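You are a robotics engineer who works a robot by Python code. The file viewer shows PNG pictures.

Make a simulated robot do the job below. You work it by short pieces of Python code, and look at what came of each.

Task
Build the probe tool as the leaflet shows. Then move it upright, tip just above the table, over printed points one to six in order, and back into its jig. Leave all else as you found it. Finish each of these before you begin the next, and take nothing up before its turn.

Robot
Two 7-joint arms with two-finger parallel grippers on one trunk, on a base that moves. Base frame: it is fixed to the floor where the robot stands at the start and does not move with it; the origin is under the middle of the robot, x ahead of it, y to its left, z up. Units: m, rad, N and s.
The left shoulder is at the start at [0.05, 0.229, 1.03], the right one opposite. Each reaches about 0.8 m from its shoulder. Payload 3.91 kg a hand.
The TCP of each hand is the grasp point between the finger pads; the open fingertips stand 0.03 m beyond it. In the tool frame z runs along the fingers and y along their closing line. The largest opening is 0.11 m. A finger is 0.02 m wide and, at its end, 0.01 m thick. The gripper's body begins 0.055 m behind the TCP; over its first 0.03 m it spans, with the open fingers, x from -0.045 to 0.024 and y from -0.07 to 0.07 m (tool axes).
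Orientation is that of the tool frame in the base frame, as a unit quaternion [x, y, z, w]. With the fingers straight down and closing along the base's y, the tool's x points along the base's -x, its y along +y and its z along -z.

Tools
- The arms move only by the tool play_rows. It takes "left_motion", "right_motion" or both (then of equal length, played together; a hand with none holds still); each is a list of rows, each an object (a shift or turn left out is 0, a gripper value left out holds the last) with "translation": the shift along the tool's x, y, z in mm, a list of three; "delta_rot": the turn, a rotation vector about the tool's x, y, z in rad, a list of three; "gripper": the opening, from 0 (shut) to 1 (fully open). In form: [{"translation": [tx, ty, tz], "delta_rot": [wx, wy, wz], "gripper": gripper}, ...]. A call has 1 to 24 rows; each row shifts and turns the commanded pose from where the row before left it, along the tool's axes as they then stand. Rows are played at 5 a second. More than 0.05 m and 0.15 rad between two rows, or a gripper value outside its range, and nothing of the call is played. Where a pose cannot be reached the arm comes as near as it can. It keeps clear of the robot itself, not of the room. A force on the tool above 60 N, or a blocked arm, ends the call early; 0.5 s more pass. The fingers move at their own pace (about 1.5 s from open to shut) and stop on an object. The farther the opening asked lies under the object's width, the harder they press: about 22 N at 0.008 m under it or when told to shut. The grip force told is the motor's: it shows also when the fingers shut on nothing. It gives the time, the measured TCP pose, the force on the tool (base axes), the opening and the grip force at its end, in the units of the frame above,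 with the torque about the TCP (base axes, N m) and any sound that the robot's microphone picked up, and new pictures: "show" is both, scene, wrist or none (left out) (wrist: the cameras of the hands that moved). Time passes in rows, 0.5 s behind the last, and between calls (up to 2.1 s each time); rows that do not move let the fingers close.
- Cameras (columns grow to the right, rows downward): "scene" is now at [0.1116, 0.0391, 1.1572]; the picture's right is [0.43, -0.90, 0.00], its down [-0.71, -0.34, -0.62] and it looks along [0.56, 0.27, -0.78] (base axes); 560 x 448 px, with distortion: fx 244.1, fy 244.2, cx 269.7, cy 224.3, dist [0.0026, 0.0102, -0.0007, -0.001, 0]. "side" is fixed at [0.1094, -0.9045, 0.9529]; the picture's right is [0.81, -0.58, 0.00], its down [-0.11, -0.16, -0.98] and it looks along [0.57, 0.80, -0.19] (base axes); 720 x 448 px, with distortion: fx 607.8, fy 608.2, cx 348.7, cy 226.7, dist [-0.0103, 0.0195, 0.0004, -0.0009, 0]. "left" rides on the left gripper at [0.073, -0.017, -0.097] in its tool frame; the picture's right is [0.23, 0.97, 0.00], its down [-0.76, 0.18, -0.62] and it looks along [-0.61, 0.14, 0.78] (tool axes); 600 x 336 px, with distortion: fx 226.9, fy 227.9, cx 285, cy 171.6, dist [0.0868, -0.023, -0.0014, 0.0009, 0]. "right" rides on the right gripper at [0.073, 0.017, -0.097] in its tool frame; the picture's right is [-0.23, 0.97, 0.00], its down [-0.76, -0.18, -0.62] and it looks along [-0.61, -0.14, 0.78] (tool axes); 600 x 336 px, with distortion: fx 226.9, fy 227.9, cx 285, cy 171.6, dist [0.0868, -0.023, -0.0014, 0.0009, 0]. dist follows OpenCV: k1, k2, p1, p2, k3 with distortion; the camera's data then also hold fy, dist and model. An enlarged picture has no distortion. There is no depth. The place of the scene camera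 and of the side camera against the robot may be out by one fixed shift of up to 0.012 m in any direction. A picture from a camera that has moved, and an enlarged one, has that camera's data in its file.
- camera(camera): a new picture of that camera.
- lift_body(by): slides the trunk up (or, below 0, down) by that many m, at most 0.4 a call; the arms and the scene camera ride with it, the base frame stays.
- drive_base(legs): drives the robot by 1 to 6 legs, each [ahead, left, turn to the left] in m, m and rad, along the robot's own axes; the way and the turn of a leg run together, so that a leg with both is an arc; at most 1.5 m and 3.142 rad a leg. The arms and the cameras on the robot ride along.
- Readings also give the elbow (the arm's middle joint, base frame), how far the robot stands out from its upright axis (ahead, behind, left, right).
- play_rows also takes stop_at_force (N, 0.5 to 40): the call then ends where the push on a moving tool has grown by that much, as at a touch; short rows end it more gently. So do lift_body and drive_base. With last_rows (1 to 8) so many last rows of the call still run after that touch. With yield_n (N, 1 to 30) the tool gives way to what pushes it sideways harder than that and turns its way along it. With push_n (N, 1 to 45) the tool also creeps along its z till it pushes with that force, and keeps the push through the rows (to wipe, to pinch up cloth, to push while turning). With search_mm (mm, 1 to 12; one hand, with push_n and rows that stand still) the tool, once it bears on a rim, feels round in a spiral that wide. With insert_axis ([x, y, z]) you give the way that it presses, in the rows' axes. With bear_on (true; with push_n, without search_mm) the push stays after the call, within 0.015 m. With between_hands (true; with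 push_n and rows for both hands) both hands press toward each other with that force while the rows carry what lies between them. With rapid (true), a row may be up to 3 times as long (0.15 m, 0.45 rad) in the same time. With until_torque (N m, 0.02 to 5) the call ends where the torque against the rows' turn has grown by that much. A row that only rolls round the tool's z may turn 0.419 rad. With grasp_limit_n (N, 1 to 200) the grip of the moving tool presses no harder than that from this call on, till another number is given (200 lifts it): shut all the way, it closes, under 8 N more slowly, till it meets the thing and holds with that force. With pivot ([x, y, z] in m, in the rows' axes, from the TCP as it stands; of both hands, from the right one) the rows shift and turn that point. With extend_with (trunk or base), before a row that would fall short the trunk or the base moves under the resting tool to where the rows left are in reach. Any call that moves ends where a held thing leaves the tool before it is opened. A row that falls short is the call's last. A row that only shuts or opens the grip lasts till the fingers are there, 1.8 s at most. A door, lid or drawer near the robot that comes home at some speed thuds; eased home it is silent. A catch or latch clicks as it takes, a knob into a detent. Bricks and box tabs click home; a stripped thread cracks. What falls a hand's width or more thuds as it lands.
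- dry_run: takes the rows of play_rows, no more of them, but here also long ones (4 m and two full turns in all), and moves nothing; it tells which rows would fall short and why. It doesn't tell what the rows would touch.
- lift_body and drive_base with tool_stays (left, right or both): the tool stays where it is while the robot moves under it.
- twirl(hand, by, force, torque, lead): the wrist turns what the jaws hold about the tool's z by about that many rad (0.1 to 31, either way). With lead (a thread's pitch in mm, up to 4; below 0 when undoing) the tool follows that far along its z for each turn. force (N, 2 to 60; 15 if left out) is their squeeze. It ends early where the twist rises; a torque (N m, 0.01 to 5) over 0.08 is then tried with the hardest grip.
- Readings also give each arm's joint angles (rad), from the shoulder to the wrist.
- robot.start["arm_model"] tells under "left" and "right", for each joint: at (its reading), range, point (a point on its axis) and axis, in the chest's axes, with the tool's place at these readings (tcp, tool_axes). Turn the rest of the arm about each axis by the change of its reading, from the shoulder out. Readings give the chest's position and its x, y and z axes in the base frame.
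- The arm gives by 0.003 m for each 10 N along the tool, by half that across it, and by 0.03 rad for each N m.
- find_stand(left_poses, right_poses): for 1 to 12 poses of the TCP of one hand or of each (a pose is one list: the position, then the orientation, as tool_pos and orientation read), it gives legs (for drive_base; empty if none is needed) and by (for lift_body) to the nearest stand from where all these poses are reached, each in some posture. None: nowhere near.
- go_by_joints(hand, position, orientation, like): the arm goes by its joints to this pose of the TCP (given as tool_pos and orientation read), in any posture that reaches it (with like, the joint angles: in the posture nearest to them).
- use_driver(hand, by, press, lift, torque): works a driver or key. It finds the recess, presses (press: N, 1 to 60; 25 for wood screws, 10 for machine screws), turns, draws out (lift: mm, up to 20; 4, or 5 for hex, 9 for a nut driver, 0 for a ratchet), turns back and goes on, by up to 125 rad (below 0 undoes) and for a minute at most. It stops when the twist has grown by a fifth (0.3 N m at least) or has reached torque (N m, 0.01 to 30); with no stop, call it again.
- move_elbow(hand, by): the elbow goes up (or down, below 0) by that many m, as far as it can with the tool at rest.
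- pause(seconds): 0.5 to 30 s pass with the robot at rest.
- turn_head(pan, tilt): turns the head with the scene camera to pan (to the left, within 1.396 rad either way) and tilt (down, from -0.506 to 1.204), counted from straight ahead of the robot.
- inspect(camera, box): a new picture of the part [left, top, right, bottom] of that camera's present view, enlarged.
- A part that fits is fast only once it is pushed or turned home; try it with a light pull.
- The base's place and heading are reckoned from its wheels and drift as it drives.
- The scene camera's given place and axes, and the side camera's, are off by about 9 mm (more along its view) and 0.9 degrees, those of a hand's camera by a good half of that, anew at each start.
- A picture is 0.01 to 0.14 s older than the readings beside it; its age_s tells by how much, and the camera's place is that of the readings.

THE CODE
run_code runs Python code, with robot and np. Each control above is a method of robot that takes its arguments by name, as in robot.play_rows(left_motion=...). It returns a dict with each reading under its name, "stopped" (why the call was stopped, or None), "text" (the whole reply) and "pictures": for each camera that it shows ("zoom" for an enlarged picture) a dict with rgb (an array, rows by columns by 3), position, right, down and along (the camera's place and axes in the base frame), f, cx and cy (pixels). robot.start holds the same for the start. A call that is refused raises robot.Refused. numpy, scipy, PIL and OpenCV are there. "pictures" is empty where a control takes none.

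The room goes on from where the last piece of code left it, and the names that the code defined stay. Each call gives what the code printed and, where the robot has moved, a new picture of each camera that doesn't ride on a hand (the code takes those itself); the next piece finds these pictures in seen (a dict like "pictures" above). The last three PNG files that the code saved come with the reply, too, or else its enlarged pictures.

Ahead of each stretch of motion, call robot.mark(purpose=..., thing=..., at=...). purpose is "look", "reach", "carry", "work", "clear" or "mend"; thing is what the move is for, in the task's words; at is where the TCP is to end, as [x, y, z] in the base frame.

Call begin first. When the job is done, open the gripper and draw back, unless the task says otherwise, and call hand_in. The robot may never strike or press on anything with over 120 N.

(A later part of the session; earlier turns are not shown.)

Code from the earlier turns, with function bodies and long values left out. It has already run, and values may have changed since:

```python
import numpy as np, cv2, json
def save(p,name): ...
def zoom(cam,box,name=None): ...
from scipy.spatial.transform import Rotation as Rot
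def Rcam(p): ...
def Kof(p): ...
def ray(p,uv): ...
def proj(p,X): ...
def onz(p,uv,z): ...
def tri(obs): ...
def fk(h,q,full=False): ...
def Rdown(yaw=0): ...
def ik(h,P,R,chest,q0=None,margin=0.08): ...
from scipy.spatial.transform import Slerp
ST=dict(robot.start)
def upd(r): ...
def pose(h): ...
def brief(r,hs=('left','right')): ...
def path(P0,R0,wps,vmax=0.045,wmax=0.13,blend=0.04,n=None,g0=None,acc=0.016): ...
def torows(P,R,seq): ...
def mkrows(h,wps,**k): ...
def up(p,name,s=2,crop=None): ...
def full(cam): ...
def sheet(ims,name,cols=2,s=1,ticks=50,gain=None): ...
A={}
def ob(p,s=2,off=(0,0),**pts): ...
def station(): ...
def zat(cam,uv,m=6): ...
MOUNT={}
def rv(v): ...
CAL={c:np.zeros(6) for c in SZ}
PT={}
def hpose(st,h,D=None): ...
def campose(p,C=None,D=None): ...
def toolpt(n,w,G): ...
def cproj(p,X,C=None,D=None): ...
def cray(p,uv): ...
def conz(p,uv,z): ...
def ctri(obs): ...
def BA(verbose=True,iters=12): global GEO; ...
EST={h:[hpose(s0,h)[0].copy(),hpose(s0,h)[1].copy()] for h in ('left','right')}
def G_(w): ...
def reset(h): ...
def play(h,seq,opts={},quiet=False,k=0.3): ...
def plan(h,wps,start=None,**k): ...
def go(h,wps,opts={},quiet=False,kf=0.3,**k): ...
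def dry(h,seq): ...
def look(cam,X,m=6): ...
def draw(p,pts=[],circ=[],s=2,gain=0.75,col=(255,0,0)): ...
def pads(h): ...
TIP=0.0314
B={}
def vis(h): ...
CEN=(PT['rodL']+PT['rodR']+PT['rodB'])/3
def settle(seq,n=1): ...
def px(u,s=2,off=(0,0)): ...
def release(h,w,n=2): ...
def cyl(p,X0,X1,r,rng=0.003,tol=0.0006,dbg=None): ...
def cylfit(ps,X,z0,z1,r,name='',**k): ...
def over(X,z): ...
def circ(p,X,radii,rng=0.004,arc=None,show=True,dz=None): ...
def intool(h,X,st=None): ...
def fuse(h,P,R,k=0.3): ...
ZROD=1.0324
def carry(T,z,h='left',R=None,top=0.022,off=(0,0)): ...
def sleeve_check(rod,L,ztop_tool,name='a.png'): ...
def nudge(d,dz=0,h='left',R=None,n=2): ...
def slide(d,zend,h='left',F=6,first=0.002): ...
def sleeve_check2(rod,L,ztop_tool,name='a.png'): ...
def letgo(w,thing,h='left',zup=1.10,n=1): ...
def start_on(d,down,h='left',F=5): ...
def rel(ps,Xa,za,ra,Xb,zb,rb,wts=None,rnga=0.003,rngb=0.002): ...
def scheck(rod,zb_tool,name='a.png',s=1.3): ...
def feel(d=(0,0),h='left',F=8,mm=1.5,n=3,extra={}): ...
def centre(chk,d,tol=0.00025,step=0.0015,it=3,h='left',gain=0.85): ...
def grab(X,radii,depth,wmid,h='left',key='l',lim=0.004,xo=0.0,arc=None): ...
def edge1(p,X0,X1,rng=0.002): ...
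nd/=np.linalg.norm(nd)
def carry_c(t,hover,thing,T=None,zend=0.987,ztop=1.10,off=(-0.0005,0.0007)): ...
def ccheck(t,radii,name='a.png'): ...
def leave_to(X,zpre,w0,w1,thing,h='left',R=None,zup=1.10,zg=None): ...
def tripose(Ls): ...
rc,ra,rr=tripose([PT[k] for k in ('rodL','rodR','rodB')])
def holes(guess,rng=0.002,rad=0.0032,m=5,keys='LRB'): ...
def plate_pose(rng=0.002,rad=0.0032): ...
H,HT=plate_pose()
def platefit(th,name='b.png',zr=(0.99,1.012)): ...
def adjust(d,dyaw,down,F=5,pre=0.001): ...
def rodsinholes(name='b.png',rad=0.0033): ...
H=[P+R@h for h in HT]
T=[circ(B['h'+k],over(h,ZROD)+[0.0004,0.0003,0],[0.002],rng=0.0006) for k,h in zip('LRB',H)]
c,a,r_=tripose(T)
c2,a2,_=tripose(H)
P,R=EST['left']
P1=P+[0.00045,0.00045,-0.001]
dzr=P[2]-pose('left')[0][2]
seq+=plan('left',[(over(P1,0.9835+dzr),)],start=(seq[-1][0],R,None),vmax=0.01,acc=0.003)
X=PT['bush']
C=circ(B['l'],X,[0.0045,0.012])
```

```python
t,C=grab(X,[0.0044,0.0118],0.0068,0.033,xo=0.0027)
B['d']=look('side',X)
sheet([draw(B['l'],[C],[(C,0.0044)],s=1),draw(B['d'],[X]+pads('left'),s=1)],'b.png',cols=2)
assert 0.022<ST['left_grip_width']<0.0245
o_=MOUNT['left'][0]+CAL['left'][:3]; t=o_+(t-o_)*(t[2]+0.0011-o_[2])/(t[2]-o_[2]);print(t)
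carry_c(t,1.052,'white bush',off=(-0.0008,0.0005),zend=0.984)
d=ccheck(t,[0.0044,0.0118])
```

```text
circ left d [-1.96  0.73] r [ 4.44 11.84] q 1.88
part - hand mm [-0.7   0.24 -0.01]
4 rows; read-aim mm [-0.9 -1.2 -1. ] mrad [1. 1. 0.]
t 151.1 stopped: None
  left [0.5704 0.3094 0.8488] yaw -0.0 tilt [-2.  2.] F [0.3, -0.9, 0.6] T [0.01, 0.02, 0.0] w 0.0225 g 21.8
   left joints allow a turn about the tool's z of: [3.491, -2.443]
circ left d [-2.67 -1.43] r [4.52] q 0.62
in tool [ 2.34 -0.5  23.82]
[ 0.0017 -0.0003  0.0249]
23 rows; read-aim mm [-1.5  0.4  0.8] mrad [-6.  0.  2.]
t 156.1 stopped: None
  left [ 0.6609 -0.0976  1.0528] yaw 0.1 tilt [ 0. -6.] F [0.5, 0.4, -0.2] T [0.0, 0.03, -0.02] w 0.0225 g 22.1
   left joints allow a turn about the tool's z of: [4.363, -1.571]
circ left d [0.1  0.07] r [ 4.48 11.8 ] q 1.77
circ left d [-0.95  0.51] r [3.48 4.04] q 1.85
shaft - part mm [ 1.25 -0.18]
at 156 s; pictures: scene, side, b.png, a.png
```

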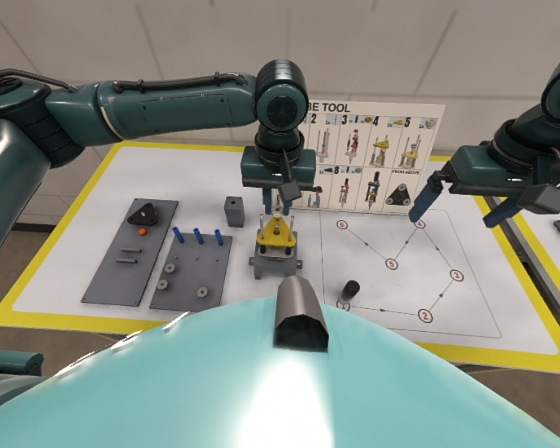

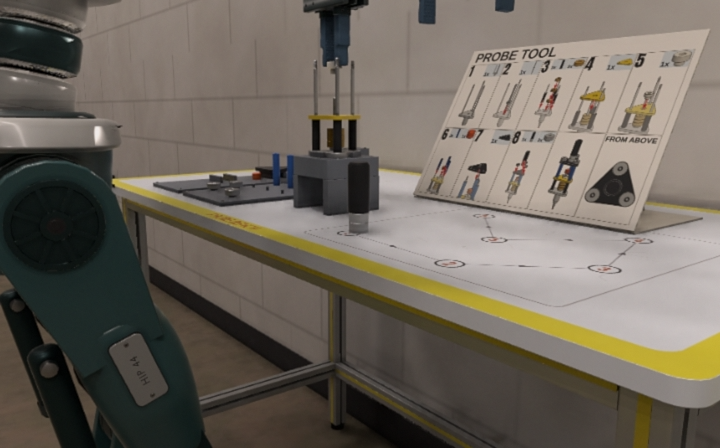

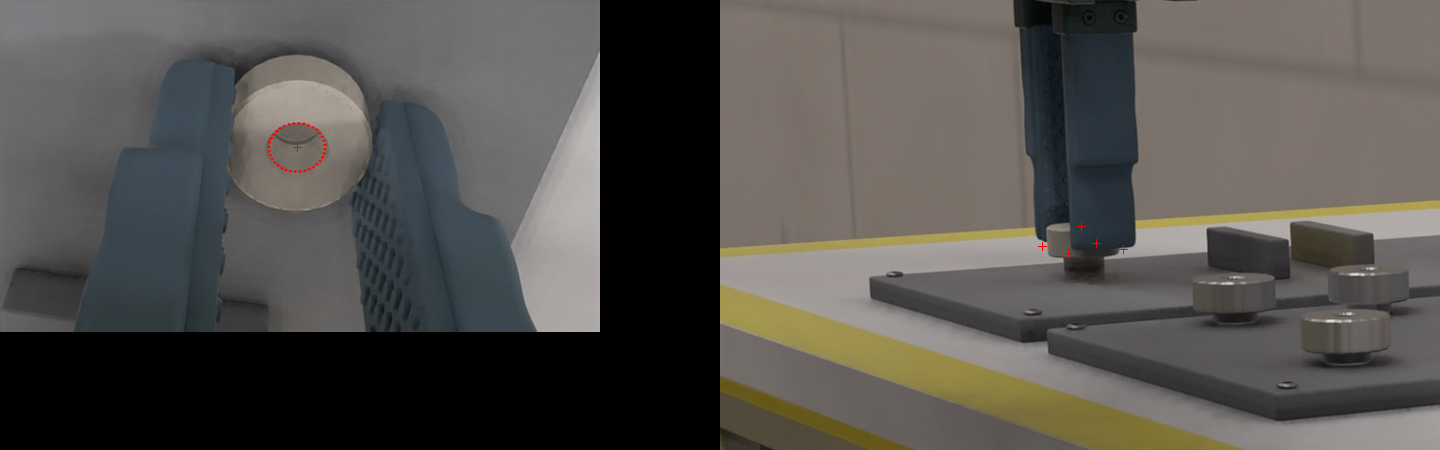

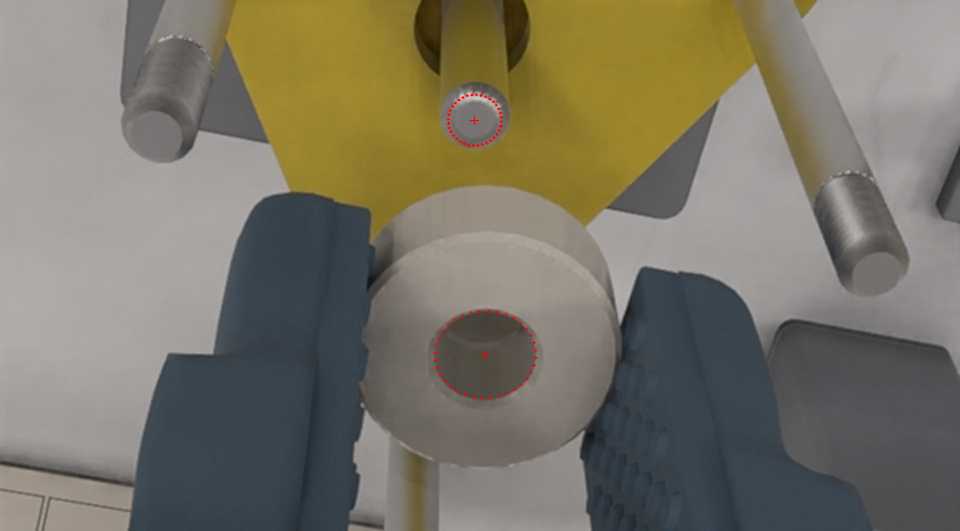

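```python
r=slide([0.0011,-0.0002],0.9815,first=0.004)
B['d']=look('side',over(CEN,0.96),6);B['l']=look('left',over(CEN,0.955),4);sheet([draw(B['d'],s=1.2),draw(B['l'],s=1.2)],'b.png',cols=2)
```

```text
12 rows; read-aim mm [ 0.4 -0.6  9.3] mrad [-3.  2. -1.]
t 159.9 stopped: stopped in row 12 (left hand): the force on the tool changed by as much as was asked; the commanded pose now lies on the row's line, as far along as the tool got
  left [ 0.6632 -0.0986  0.9904] yaw 0.0 tilt [-2. -6.] F [-0.8, -0.1, 0.6] T [0.01, 0.02, -0.03] w 0.0225 g 21.9
   left joints allow a turn about the tool's z of: [4.363, -1.571] | stopped in row 12 (left hand): the force on the tool changed by as much as was asked; the commanded pose now lies on the row's line, as far along as the tool got
at 160 s; pictures: scene, side, b.png
```

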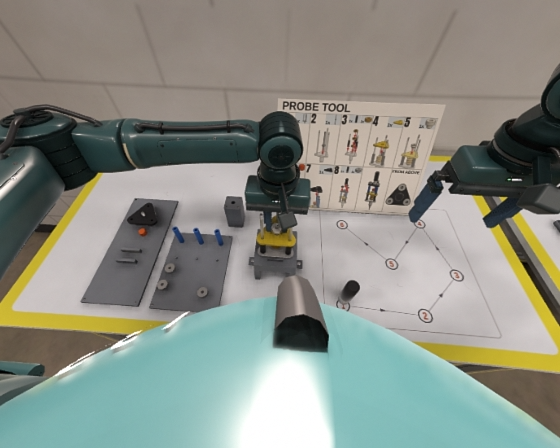

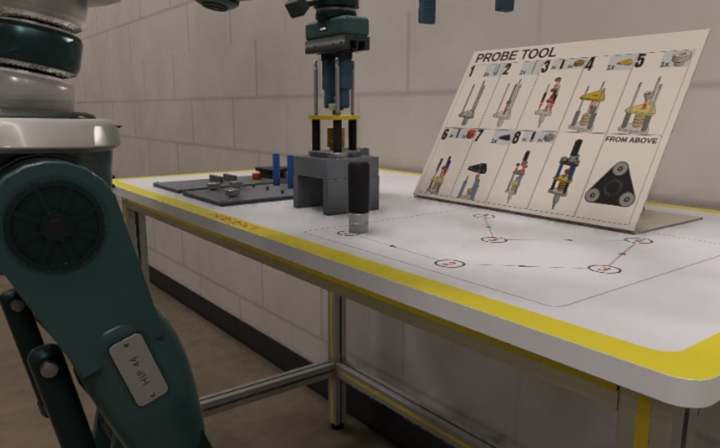

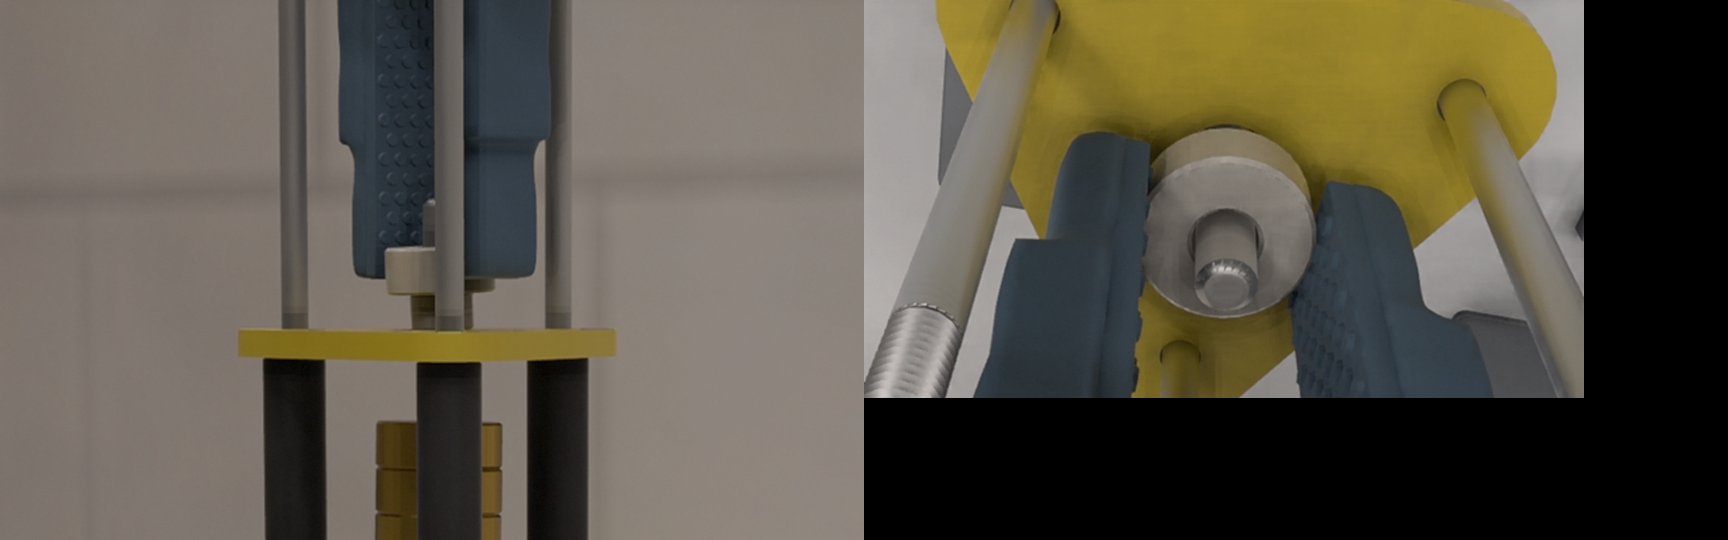

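```python
print('stem',cyl(B['d'],over(CEN,0.949),over(CEN,0.9545),0.0068,rng=0.003))
for k in 'LRB': print(k,[np.round(v*1e3,2) for v in cyl(B['d'],over(PT['rod'+k],0.915),over(PT['rod'+k],0.935),0.007,rng=0.001)[1:3]])
print('ring',cyl(B['d'],over(CEN,0.9),over(CEN,0.925),0.014,rng=0.002)[1:3])
P,R,_=hpose(station(),'left');C=circ(B['l'],P+R@t,[0.0118],rng=0.002)
hh=[circ(B['l'],over(PT['rod'+k],0.9477),[0.0033],rng=0.003,arc=[a]) for k,a in (('L',(110,300)),('B',(90,270)))];print(C,hh)
```

```text
stem (array([-0.8274,  0.5617,  0.    ]), np.float64(-0.0015250000000000576), np.float64(0.006674999999999959), np.float32(0.49630287))
L [np.float64(0.52), np.float64(6.82)]
R [np.float64(0.35), np.float64(6.7)]
B [np.float64(0.12), np.float64(6.77)]
ring (np.float64(-0.0006499999999995329), np.float64(0.013850000000000397))
circ left d [0.93 0.11] r [11.72] q 0.79
circ left d [-0.07  0.56] r [3.34] q 0.95
circ left d [-0.04 -0.14] r [3.34] q 0.86
[ 0.6624 -0.099   0.9655] [array([ 0.6432, -0.0697,  0.9477]), array([ 0.6948, -0.0983,  0.9477])]
at 160 s; pictures: none, as the robot has not moved
```

```python
robot.mark(purpose='work',thing='white bush',at=[0.6615,-0.0985,0.983])
r=feel((-0.0016,0.0003),F=12,mm=1.5,n=1)
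B['d']=look('side',over(CEN,0.96),6);B['l']=look('left',over(CEN,0.955),4);sheet([draw(B['d'],s=1.2),draw(B['l'],s=1.2)],'b.png',cols=2)
```

```text
1 rows; read-aim mm [1.2 1.  0.1] mrad [-0. -2.  0.]
t 160.3 stopped: None
  left [ 0.6628 -0.0973  0.9905] yaw -0.0 tilt [ 0. -6.] F [-0.2, -0.5, 0.1] T [-0.01, 0.02, -0.01] w 0.0225 g 22.2
   left joints allow a turn about the tool's z of: [4.363, -1.571]
t 177.2 stopped: None
  left [ 0.6613 -0.0975  0.9896] yaw 0.5 tilt [  0. -10.] F [0.2, -2.4, 7.2] T [-0.08, -0.06, -0.02] w 0.0226 g 21.7
   left joints allow a turn about the tool's z of: [4.363, -1.745] | the left tool went since the first touch: [-0.0001, 0.0004, -0.0005]
at 177 s; pictures: scene, side, b.png
```

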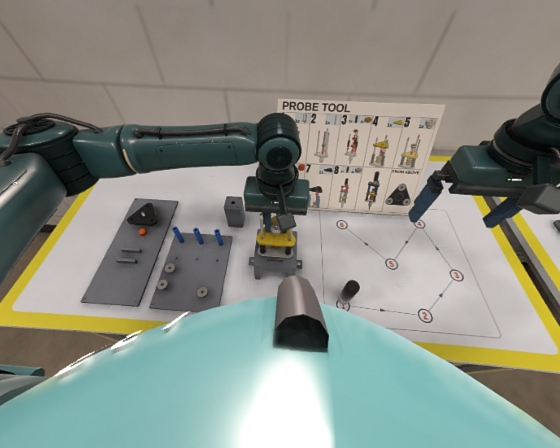

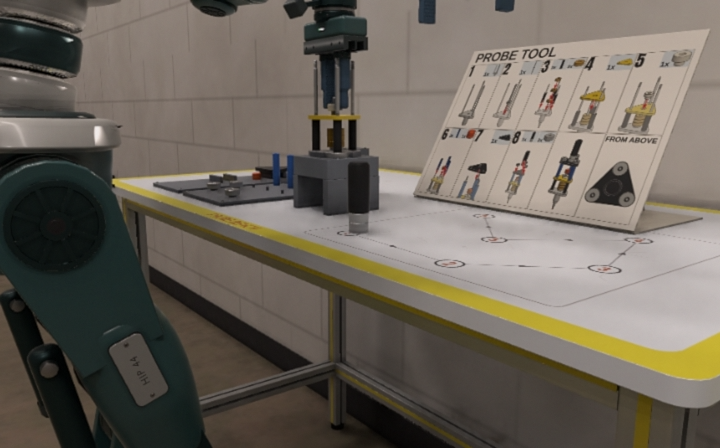

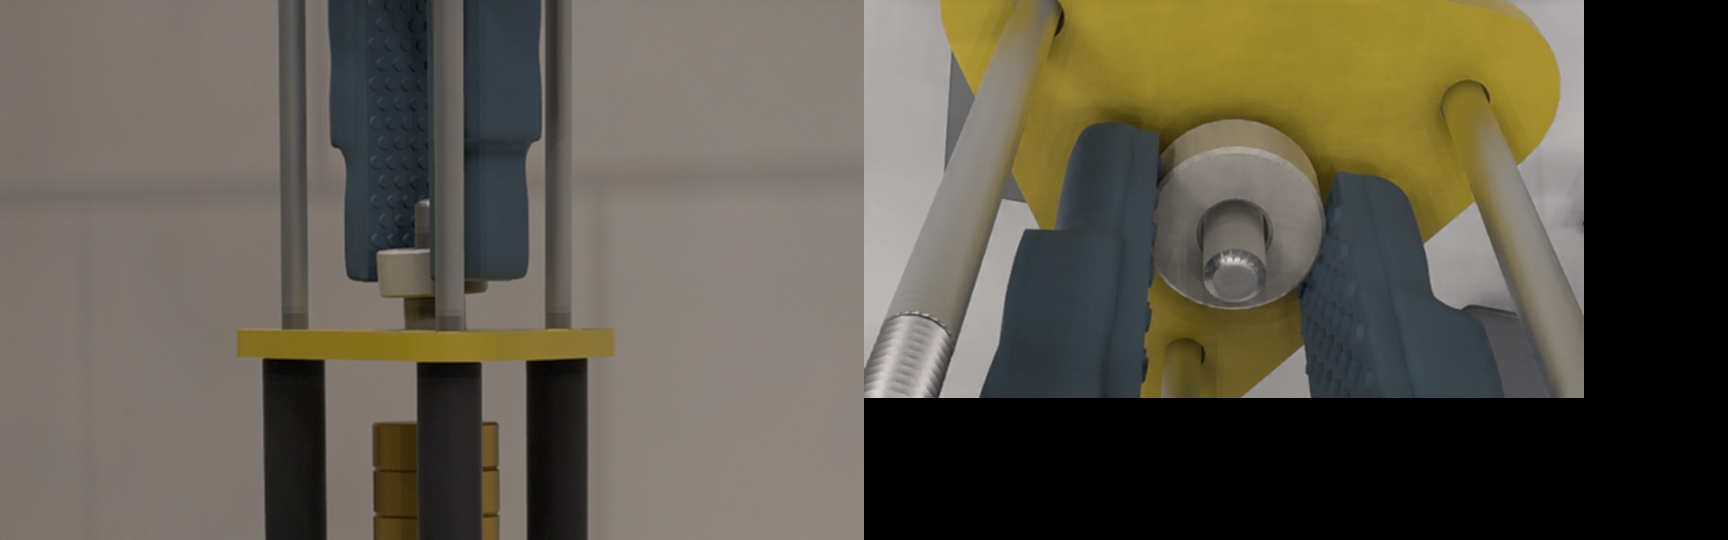

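```python
print('stem L edge',edge1(B['d'],over(CEN,0.949)+0.0067*nd,over(CEN,0.954)+0.0067*nd,0.002)[1])
print('flange',cyl(B['d'],over(CEN,0.9555),over(CEN,0.9575),0.012,rng=0.002)[1:3])
P,R,_=hpose(station(),'left');C=circ(B['l'],P+R@t,[0.0118],rng=0.002)
hh=[circ(B['l'],over(PT['rod'+k],0.9477),[0.0033],rng=0.003,arc=[a]) for k,a in (('L',(60,240)),('B',(30,210)))];print(C,hh)
up(B['d'],'a.png',4,crop=[230,160,470,320]);B['l2']=look('left',over(CEN,0.96),6);sheet([draw(B['l2'],s=1.5)],'b.png',cols=1)
```

```text
stem L edge -3.469446951953614e-18
flange (np.float64(0.0003749999999999075), np.float64(0.01172499999999993))
circ left d [0.97 0.07] r [11.84] q 0.78
circ left d [-0.87  0.9 ] r [3.3] q 0.95
circ left d [-0.82  0.6 ] r [3.3] q 0.86
[ 0.6606 -0.098   0.9647] [array([ 0.6424, -0.0694,  0.9477]), array([ 0.694 , -0.0975,  0.9477])]
at 177 s; pictures: a.png, b.png
```

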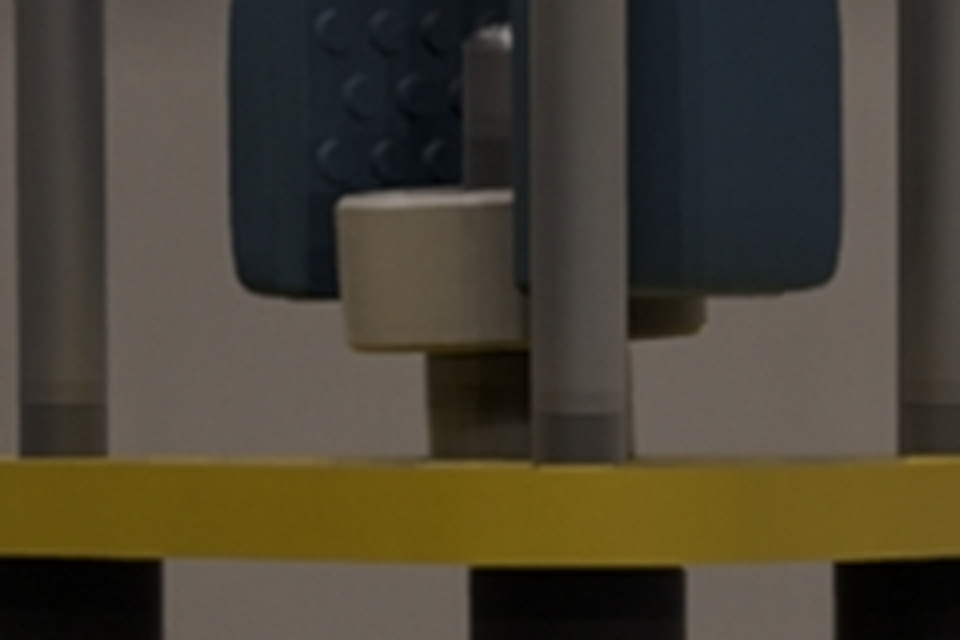

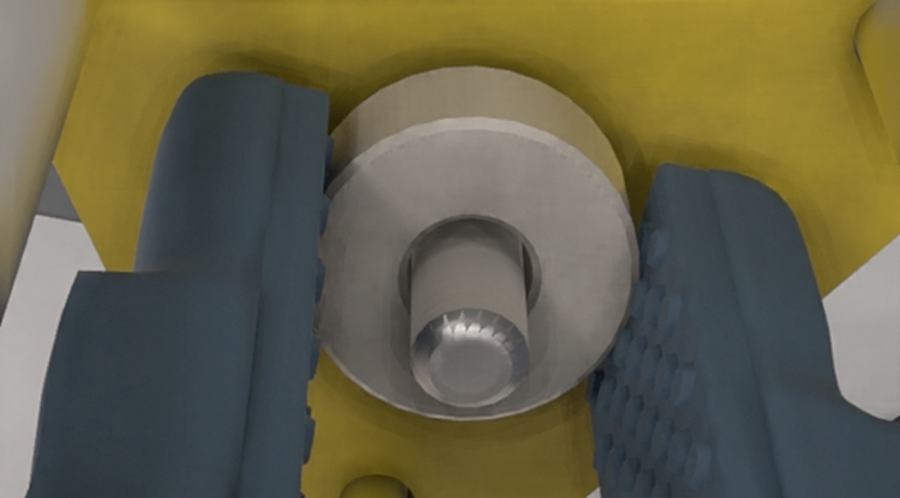

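```python
P,R=pose('left');piv=P+R@[t[0],t[1],t[2]+0.018]
R1=Rot.from_rotvec([0.006,0.040,-0.006]).as_matrix()@R
P1=piv+[-0.0008,-0.0003,0.0028]-R1@(R.T@(piv-P))
robot.mark(purpose='mend',thing='white bush',at=[float(v) for v in P1])
Rm=Slerp([0,1],Rot.from_matrix([R,R1]))(0.5).as_matrix()
play('left',[(P+[0,0,0.002],R,None),((P+P1)/2+[0,0,0.0014],Rm,None),(P1,R1,None),(P1,R1,None)],k=0)
def bushcheck():
    B['d']=look('side',over(CEN,0.96),6);B['l']=look('left',over(CEN,0.955),4)
    print('stem L edge',edge1(B['d'],over(CEN,0.9495)+0.0067*nd,over(CEN,0.954)+0.0067*nd,0.002)[1], 'plate ends',edge1(B['d'],over(PT['rodL'],0.943)+0.013*nd,over(PT['rodL'],0.9465)+0.013*nd,0.002)[1],edge1(B['d'],over(PT['rodB'],0.943)-0.013*nd,over(PT['rodB'],0.9465)-0.013*nd,0.002)[1])
    P,R,_=hpose(station(),'left');C=circ(B['l'],P+R@t,[0.0118],rng=0.002)
    hh=[circ(B['l'],over(PT['rod'+k],0.9477),[0.0033],rng=0.003,arc=[a]) for k,a in (('L',(60,240)),('B',(30,210)))]
    pc=(hh[0]-(PT['rodL']-rc)+hh[1]-(PT['rodB']-rc))/2;print('plate centre - bush top mm',((pc-C)[:2]*1e3).round(2))
    sheet([cv2.resize(draw(B['d'],s=1)[160:320,230:470],None,fx=3,fy=3,interpolation=cv2.INTER_CUBIC),draw(B['l'],[],[(C,0.0118)]+[(h,0.0033) for h in hh],s=1.3)],'a.png',cols=2)
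bushcheck()
```

```text
4 rows; read-aim mm [ 0.2  0.8 -1.8] mrad [-2.3 -6.  -6.1]
t 178.1 stopped: None
  left [ 0.6624 -0.0973  0.9905] yaw -0.2 tilt [-34.   -5.9] F [0.4, -4.4, 0.6] T [-0.19, -0.02, 0.03] w 0.0226 g 22.0
   left joints allow a turn about the tool's z of: [4.363, -1.745]
stem L edge 0.0007499999999999955 plate ends 0.0002499999999999959 0.0005499999999999958
circ left d [0.1 0.1] r [11.88] q 0.82
circ left d [-0.39  1.14] r [3.3] q 0.95
circ left d [-0.   0.6] r [3.34] q 0.91
plate centre - bush top mm [ 0.71 -0.63]
at 178 s; pictures: scene, side, a.png
```

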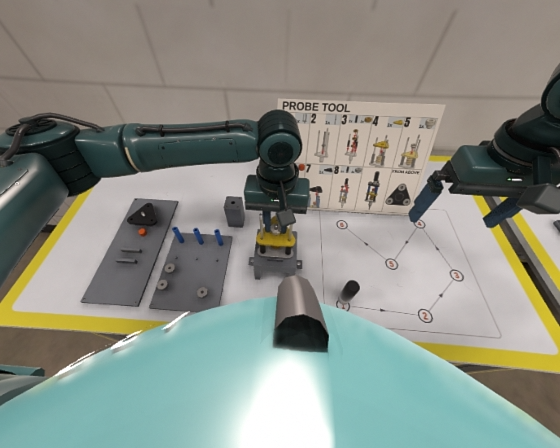

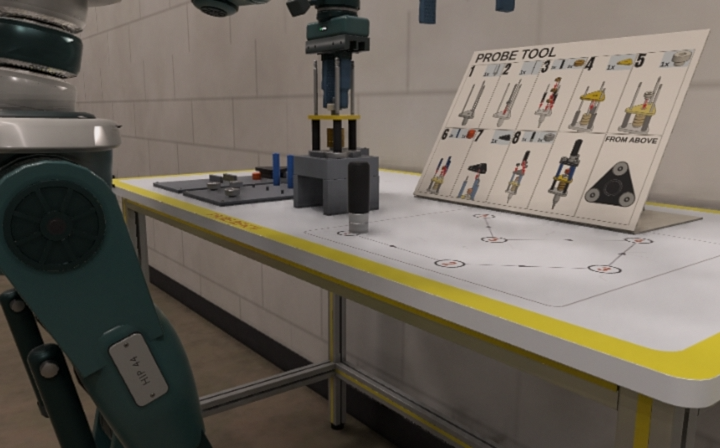

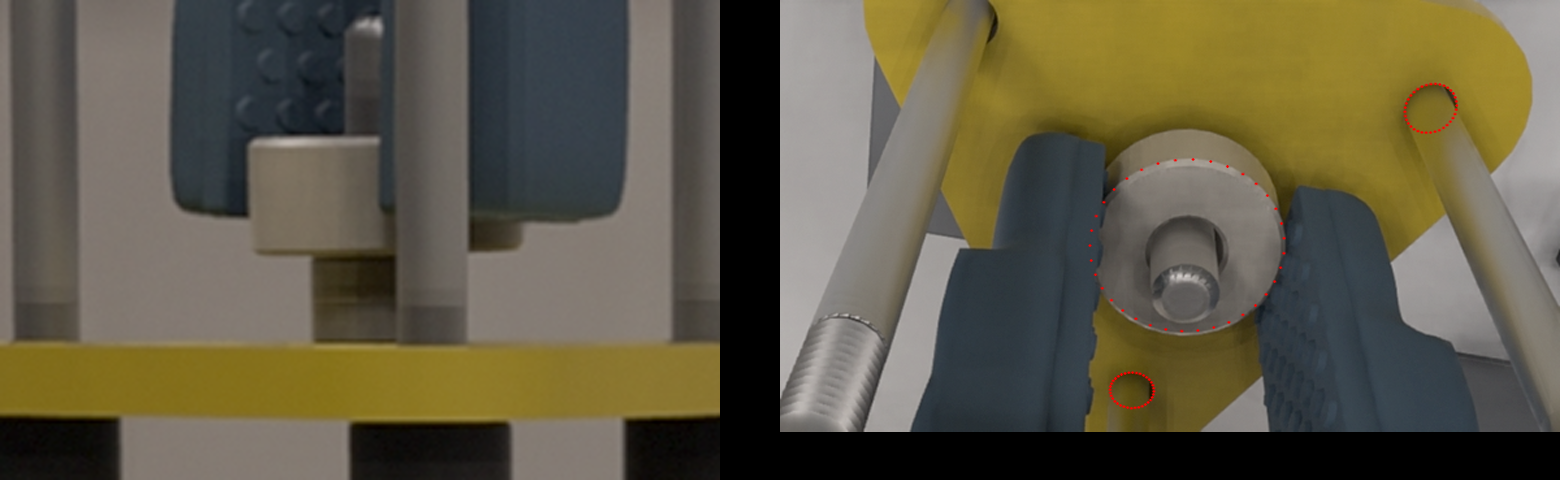

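```python
nudge([0.0002,-0.0013],0.0,n=2)
bushcheck()
```

```text
2 rows; read-aim mm [ 0.1  1.7 -1.9] mrad [ 3.7 -4.  -6.3]
t 178.7 stopped: None
  left [ 0.6625 -0.0977  0.9904] yaw -0.2 tilt [-36.    0.1] F [-0.3, -0.4, 5.1] T [-0.02, 0.02, -0.03] w 0.0226 g 22.0
   left joints allow a turn about the tool's z of: [4.363, -1.745]
stem L edge 0.0004999999999999957 plate ends 4.999999999999623e-05 0.00039999999999999584
circ left d [0.88 0.14] r [11.68] q 0.83
circ left d [-0.31  1.07] r [3.3] q 0.92
circ left d [-0.07  0.41] r [3.34] q 0.87
plate centre - bush top mm [-0.11 -0.55]
at 179 s; pictures: scene, side, a.png
```

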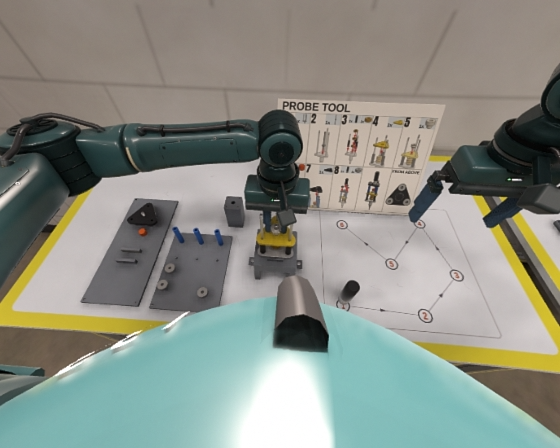

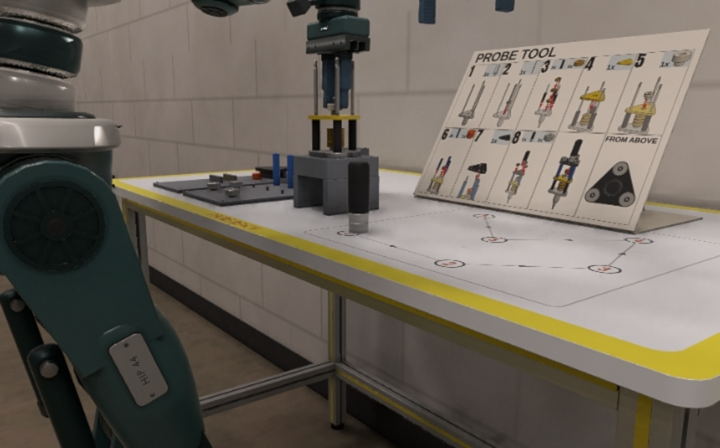

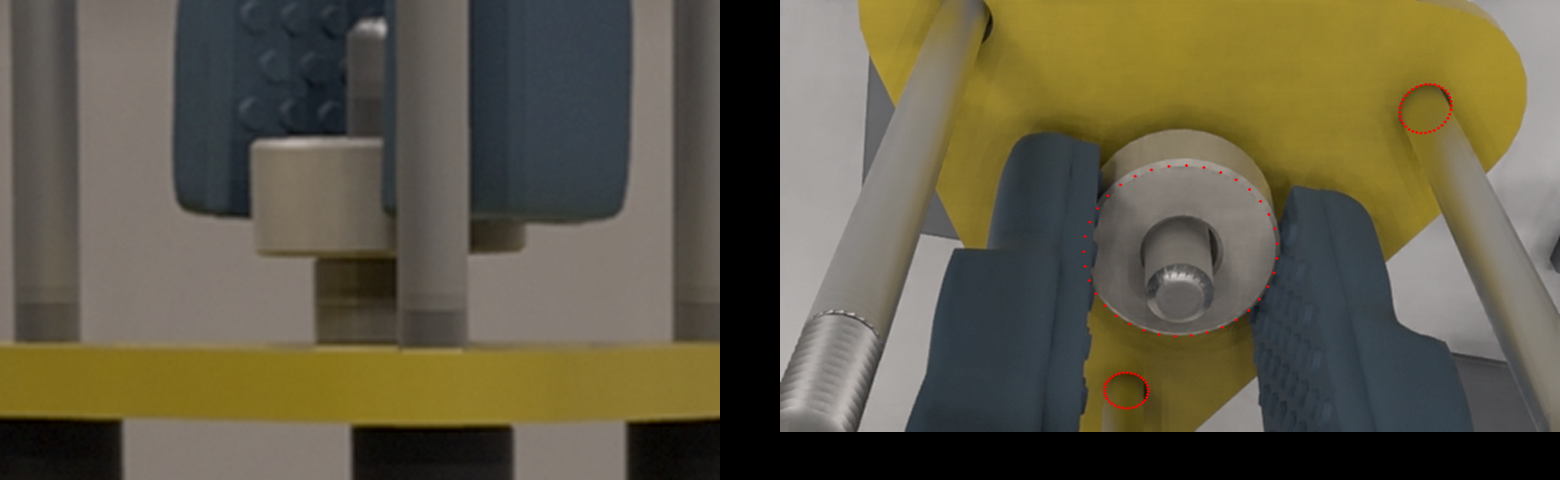

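```python
P,R=EST['left'];play('left',[(P+[0,0,0.0022],R,None),(P+[0,-0.0003,0.0025],R,None),(P+[0,-0.0003,0.0025],R,None)],k=0)
def bushcheck():
    B['d']=look('side',over(CEN,0.96),6);B['l']=look('left',over(CEN,0.955),4)
    a=edge1(B['d'],over(CEN,0.9500)+0.00685*nd,over(CEN,0.954)+0.00685*nd,0.002)[1];f=cyl(B['d'],over(CEN,0.957),over(CEN,0.9585),0.012,rng=0.002)
    e=[edge1(B['d'],over(PT['rodL'],0.943)+0.013*nd,over(PT['rodL'],0.9465)+0.013*nd,0.002)[1],edge1(B['d'],over(PT['rodB'],0.943)-0.013*nd,over(PT['rodB'],0.9465)-0.013*nd,0.002)[1]]
    print('side: stem %.2f flange %.2f (r %.2f) plate %.2f'%(a*1e3,f[1]*1e3,f[2]*1e3,np.mean(e)*1e3))
    P,R,_=hpose(station(),'left');C=circ(B['l'],P+R@t,[0.0118],rng=0.002)
    hh=[circ(B['l'],over(PT['rod'+k],0.9477),[0.0033],rng=0.003,arc=[a]) for k,a in (('L',(60,240)),('B',(30,210)))]
    pc=(hh[0]-(PT['rodL']-rc)+hh[1]-(PT['rodB']-rc))/2;print('plate centre - bush top mm',((pc-C)[:2]*1e3).round(2),'lateral %.2f'%((pc-C)[:2]@[-0.27,0.96]*1e3))
    sheet([cv2.resize(draw(B['d'],s=1)[160:320,230:470],None,fx=3,fy=3,interpolation=cv2.INTER_CUBIC),draw(B['l'],[],[(C,0.0118)]+[(h,0.0033) for h in hh],s=1.3)],'a.png',cols=2)
bushcheck()
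```

```text
3 rows; read-aim mm [-0.   1.8 -4.7] mrad [ 5.7 -4.  -6.3]
t 179.4 stopped: None
  left [ 0.6624 -0.0979  0.9901] yaw -0.2 tilt [-36.    2.1] F [-0.1, 1.0, 0.2] T [-0.01, 0.0, 0.0] w 0.0226 g 22.1
   left joints allow a turn about the tool's z of: [4.363, -1.745]
side: stem 0.45 flange 0.67 (r 11.82) plate 0.27
circ left d [0.9  0.16] r [11.68] q 0.83
circ left d [-0.85  0.38] r [3.3] q 0.89
circ left d [-0.94 -0.  ] r [3.3] q 0.81
plate centre - bush top mm [-0.74 -0.97] lateral -0.74
at 179 s; pictures: scene, side, a.png
```

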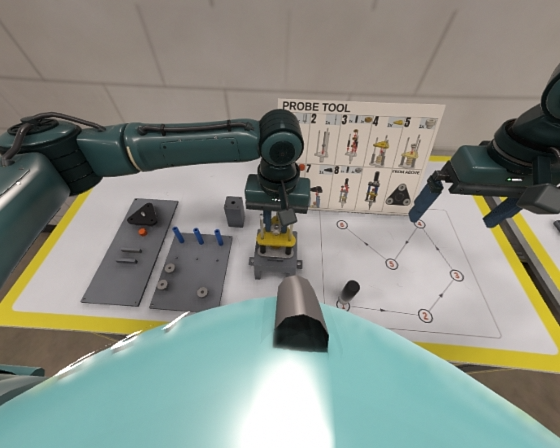

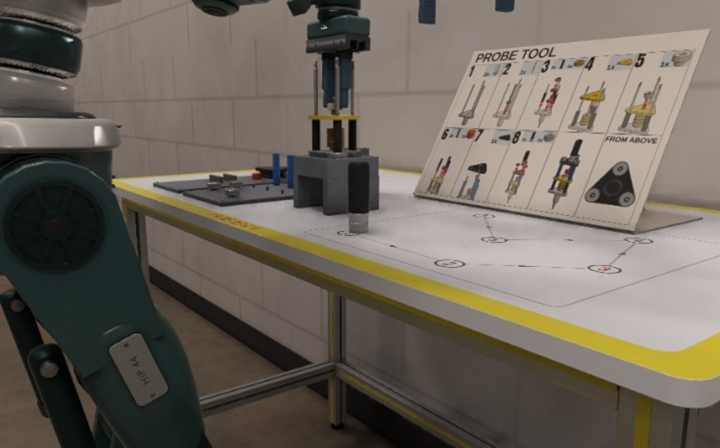

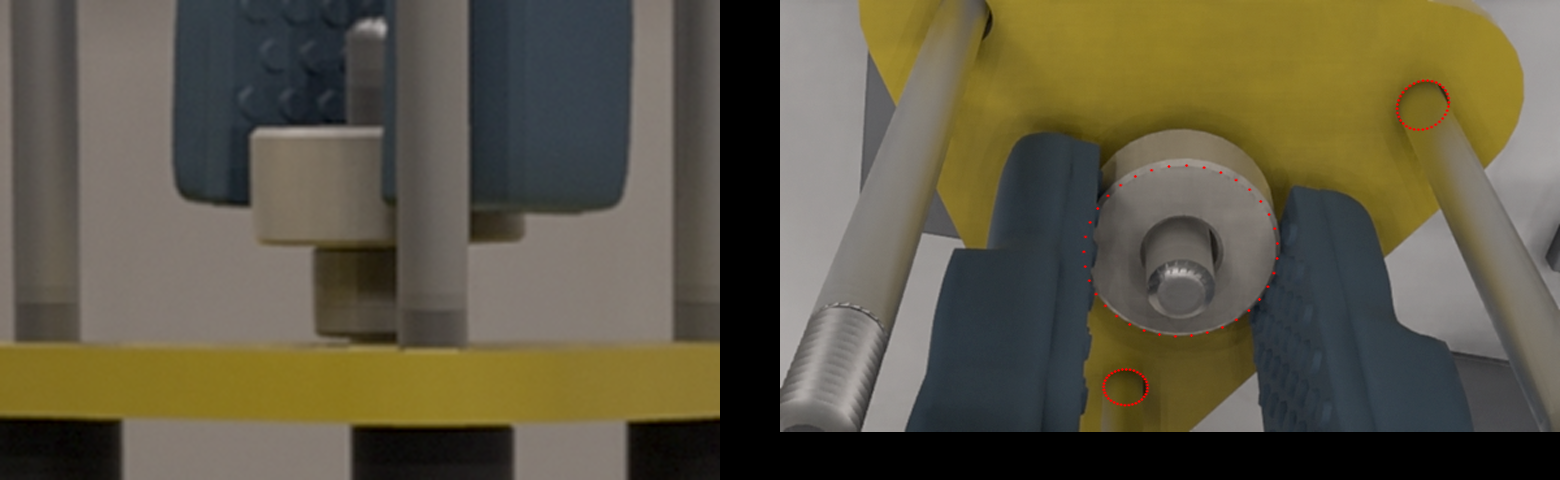

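```python
nudge([-0.0001,-0.0008],0.0,n=2)
bushcheck()
```

```text
2 rows; read-aim mm [-0.   1.  -4.3] mrad [ 5.7 -4.  -6.3]
t 179.9 stopped: None
  left [ 0.6623 -0.0995  0.9905] yaw -0.2 tilt [-36.    2.1] F [0.4, 0.4, 0.1] T [-0.02, 0.01, 0.03] w 0.0226 g 22.5
   left joints allow a turn about the tool's z of: [4.363, -1.745]
side: stem -0.20 flange 0.02 (r 11.82) plate 0.27
circ left d [0.9  0.21] r [11.68] q 0.83
circ left d [-0.93  0.04] r [3.3] q 0.90
circ left d [-0.9  -0.36] r [3.34] q 0.87
plate centre - bush top mm [-0.66  0.23] lateral 0.40
at 180 s; pictures: scene, side, a.png
```

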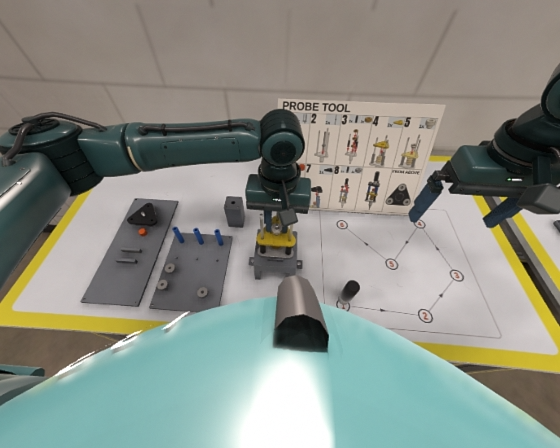

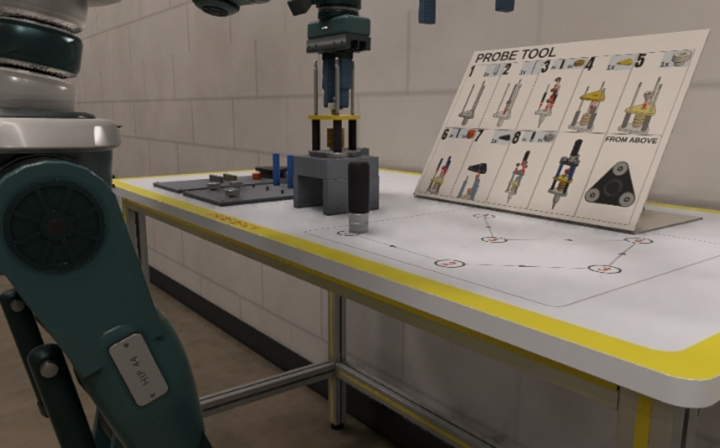

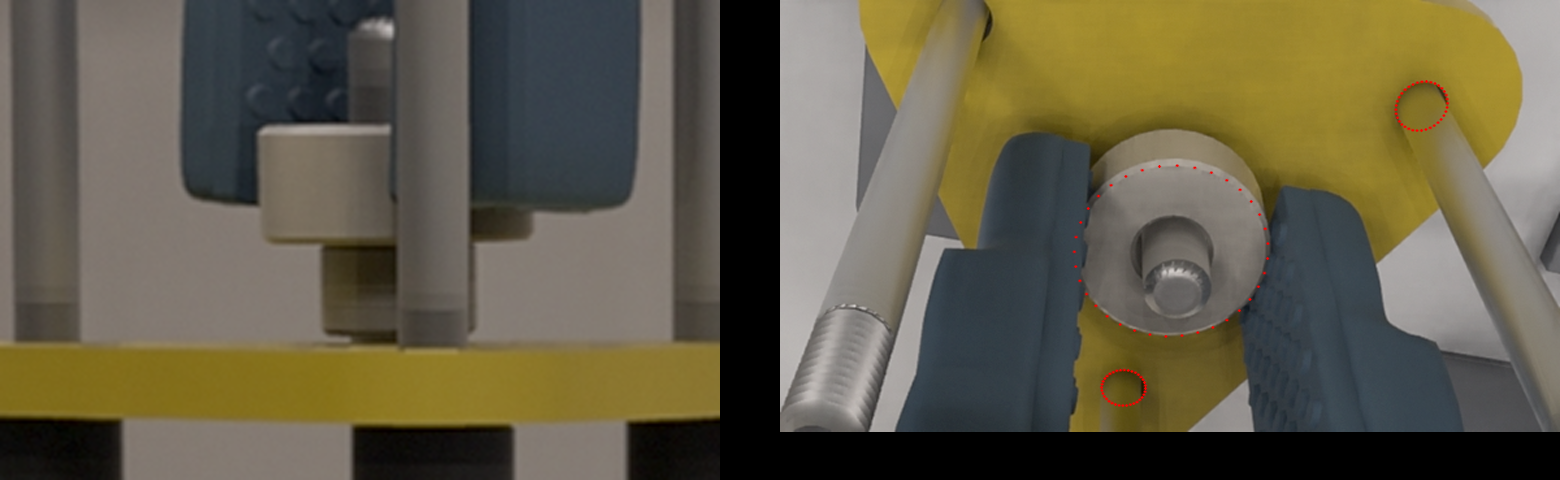

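```python
robot.mark(purpose='carry',thing='white bush',at=[0.6623,-0.0992,0.982])
P,R=EST['left'];P1=P+[-0.0001,0.0002,-0.0003]
r=play('left',[(P1-[0,0,z],R,None) for z in (0,0.001,0.0025,0.0045,0.0065,0.0085,0.0100)],dict(stop_at_force=9),k=0)
bushcheck()
```

```text
7 rows; read-aim mm [-0.7  1.4  5.3] mrad [ 5.7 -4.  -6.3]
t 181.7 stopped: stopped in row 6 (left hand): the force on the tool changed by as much as was asked; the commanded pose now lies on the row's line, as far along as the tool got
  left [ 0.6615 -0.0989  0.9898] yaw -0.2 tilt [-36.    2.1] F [-0.2, -0.7, 0.0] T [0.0, -0.03, -0.02] w 0.0226 g 21.7
   left joints allow a turn about the tool's z of: [4.363, -1.745] | stopped in row 6 (left hand): the force on the tool changed by as much as was asked; the commanded pose now lies on the row's line, as far along as the tool got
side: stem 1.10 flange 1.15 (r 11.80) plate 0.32
circ left d [0.63 0.14] r [11.88] q 0.92
circ left d [-1.02  0.21] r [3.26] q 0.97
circ left d [-0.9  -0.33] r [3.3] q 0.86
plate centre - bush top mm [ 0.37 -0.2 ] lateral -0.29
at 182 s; pictures: scene, side, a.png
```

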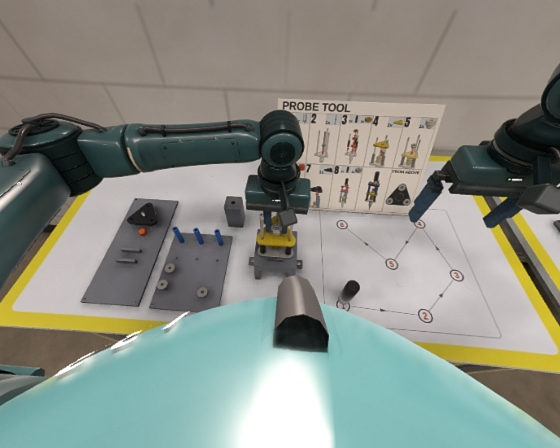

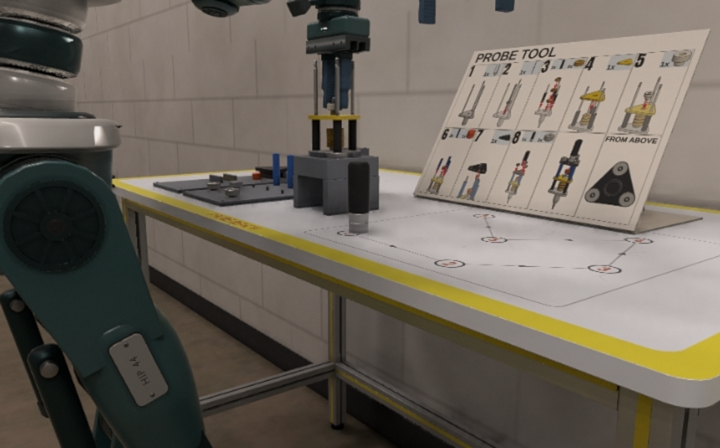

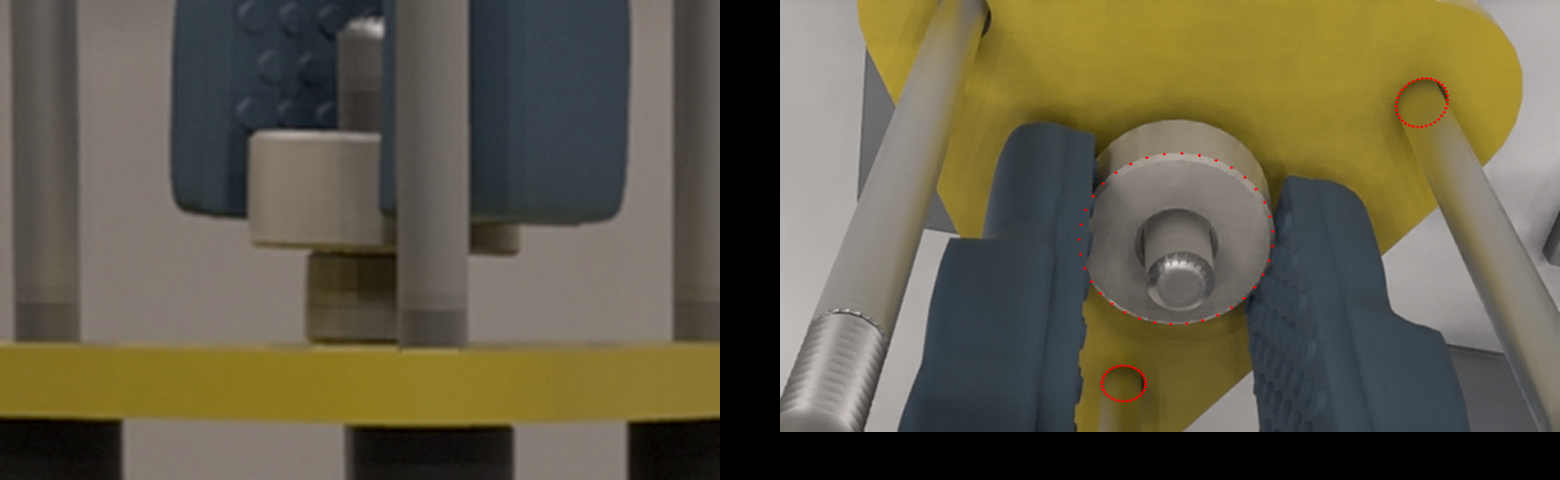

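```python
print(circ(A['s_tray2'],PT['yC'],[0.0072],rng=0.0005),circ(A['l_tray2'],PT['yC'],[0.0072],rng=0.0005))
robot.mark(purpose='work',thing='white bush',at=[0.6625,-0.099,0.982])
P,R=EST['left']
r=play('left',[(P+[x*1e-3,0,-z*1e-3],R,None) for x,z in ((0.4,0.3),(0.8,0.6),(1.15,1.0),(1.15,1.5))],k=0)
bushcheck()
```

```text
circ scene d [0.08 0.03] r [7.24] q 1.55
circ left d [ 0.16 -0.14] r [7.12] q 1.59
[0.6422 0.2901 0.8272] [0.6423 0.29   0.8272]
4 rows; read-aim mm [-1.2  2.2 -0.7] mrad [0. 0. 0.]
t 182.7 stopped: None
  left [ 0.6614 -0.0967  0.9876] yaw -0.2 tilt [-36.    2.1] F [-0.4, 0.5, 0.2] T [0.03, 0.01, 0.0] w 0.0226 g 21.9
   left joints allow a turn about the tool's z of: [4.363, -1.745]
side: stem 0.35 flange 0.62 (r 11.77) plate 0.32
circ left d [0.63 0.14] r [11.92] q 0.92
circ left d [-2.12  2.21] r [3.26] q 0.94
circ left d [-2.1   1.76] r [3.3] q 0.86
plate centre - bush top mm [-0.68 -0.36] lateral -0.16
at 183 s; pictures: scene, side, a.png
```

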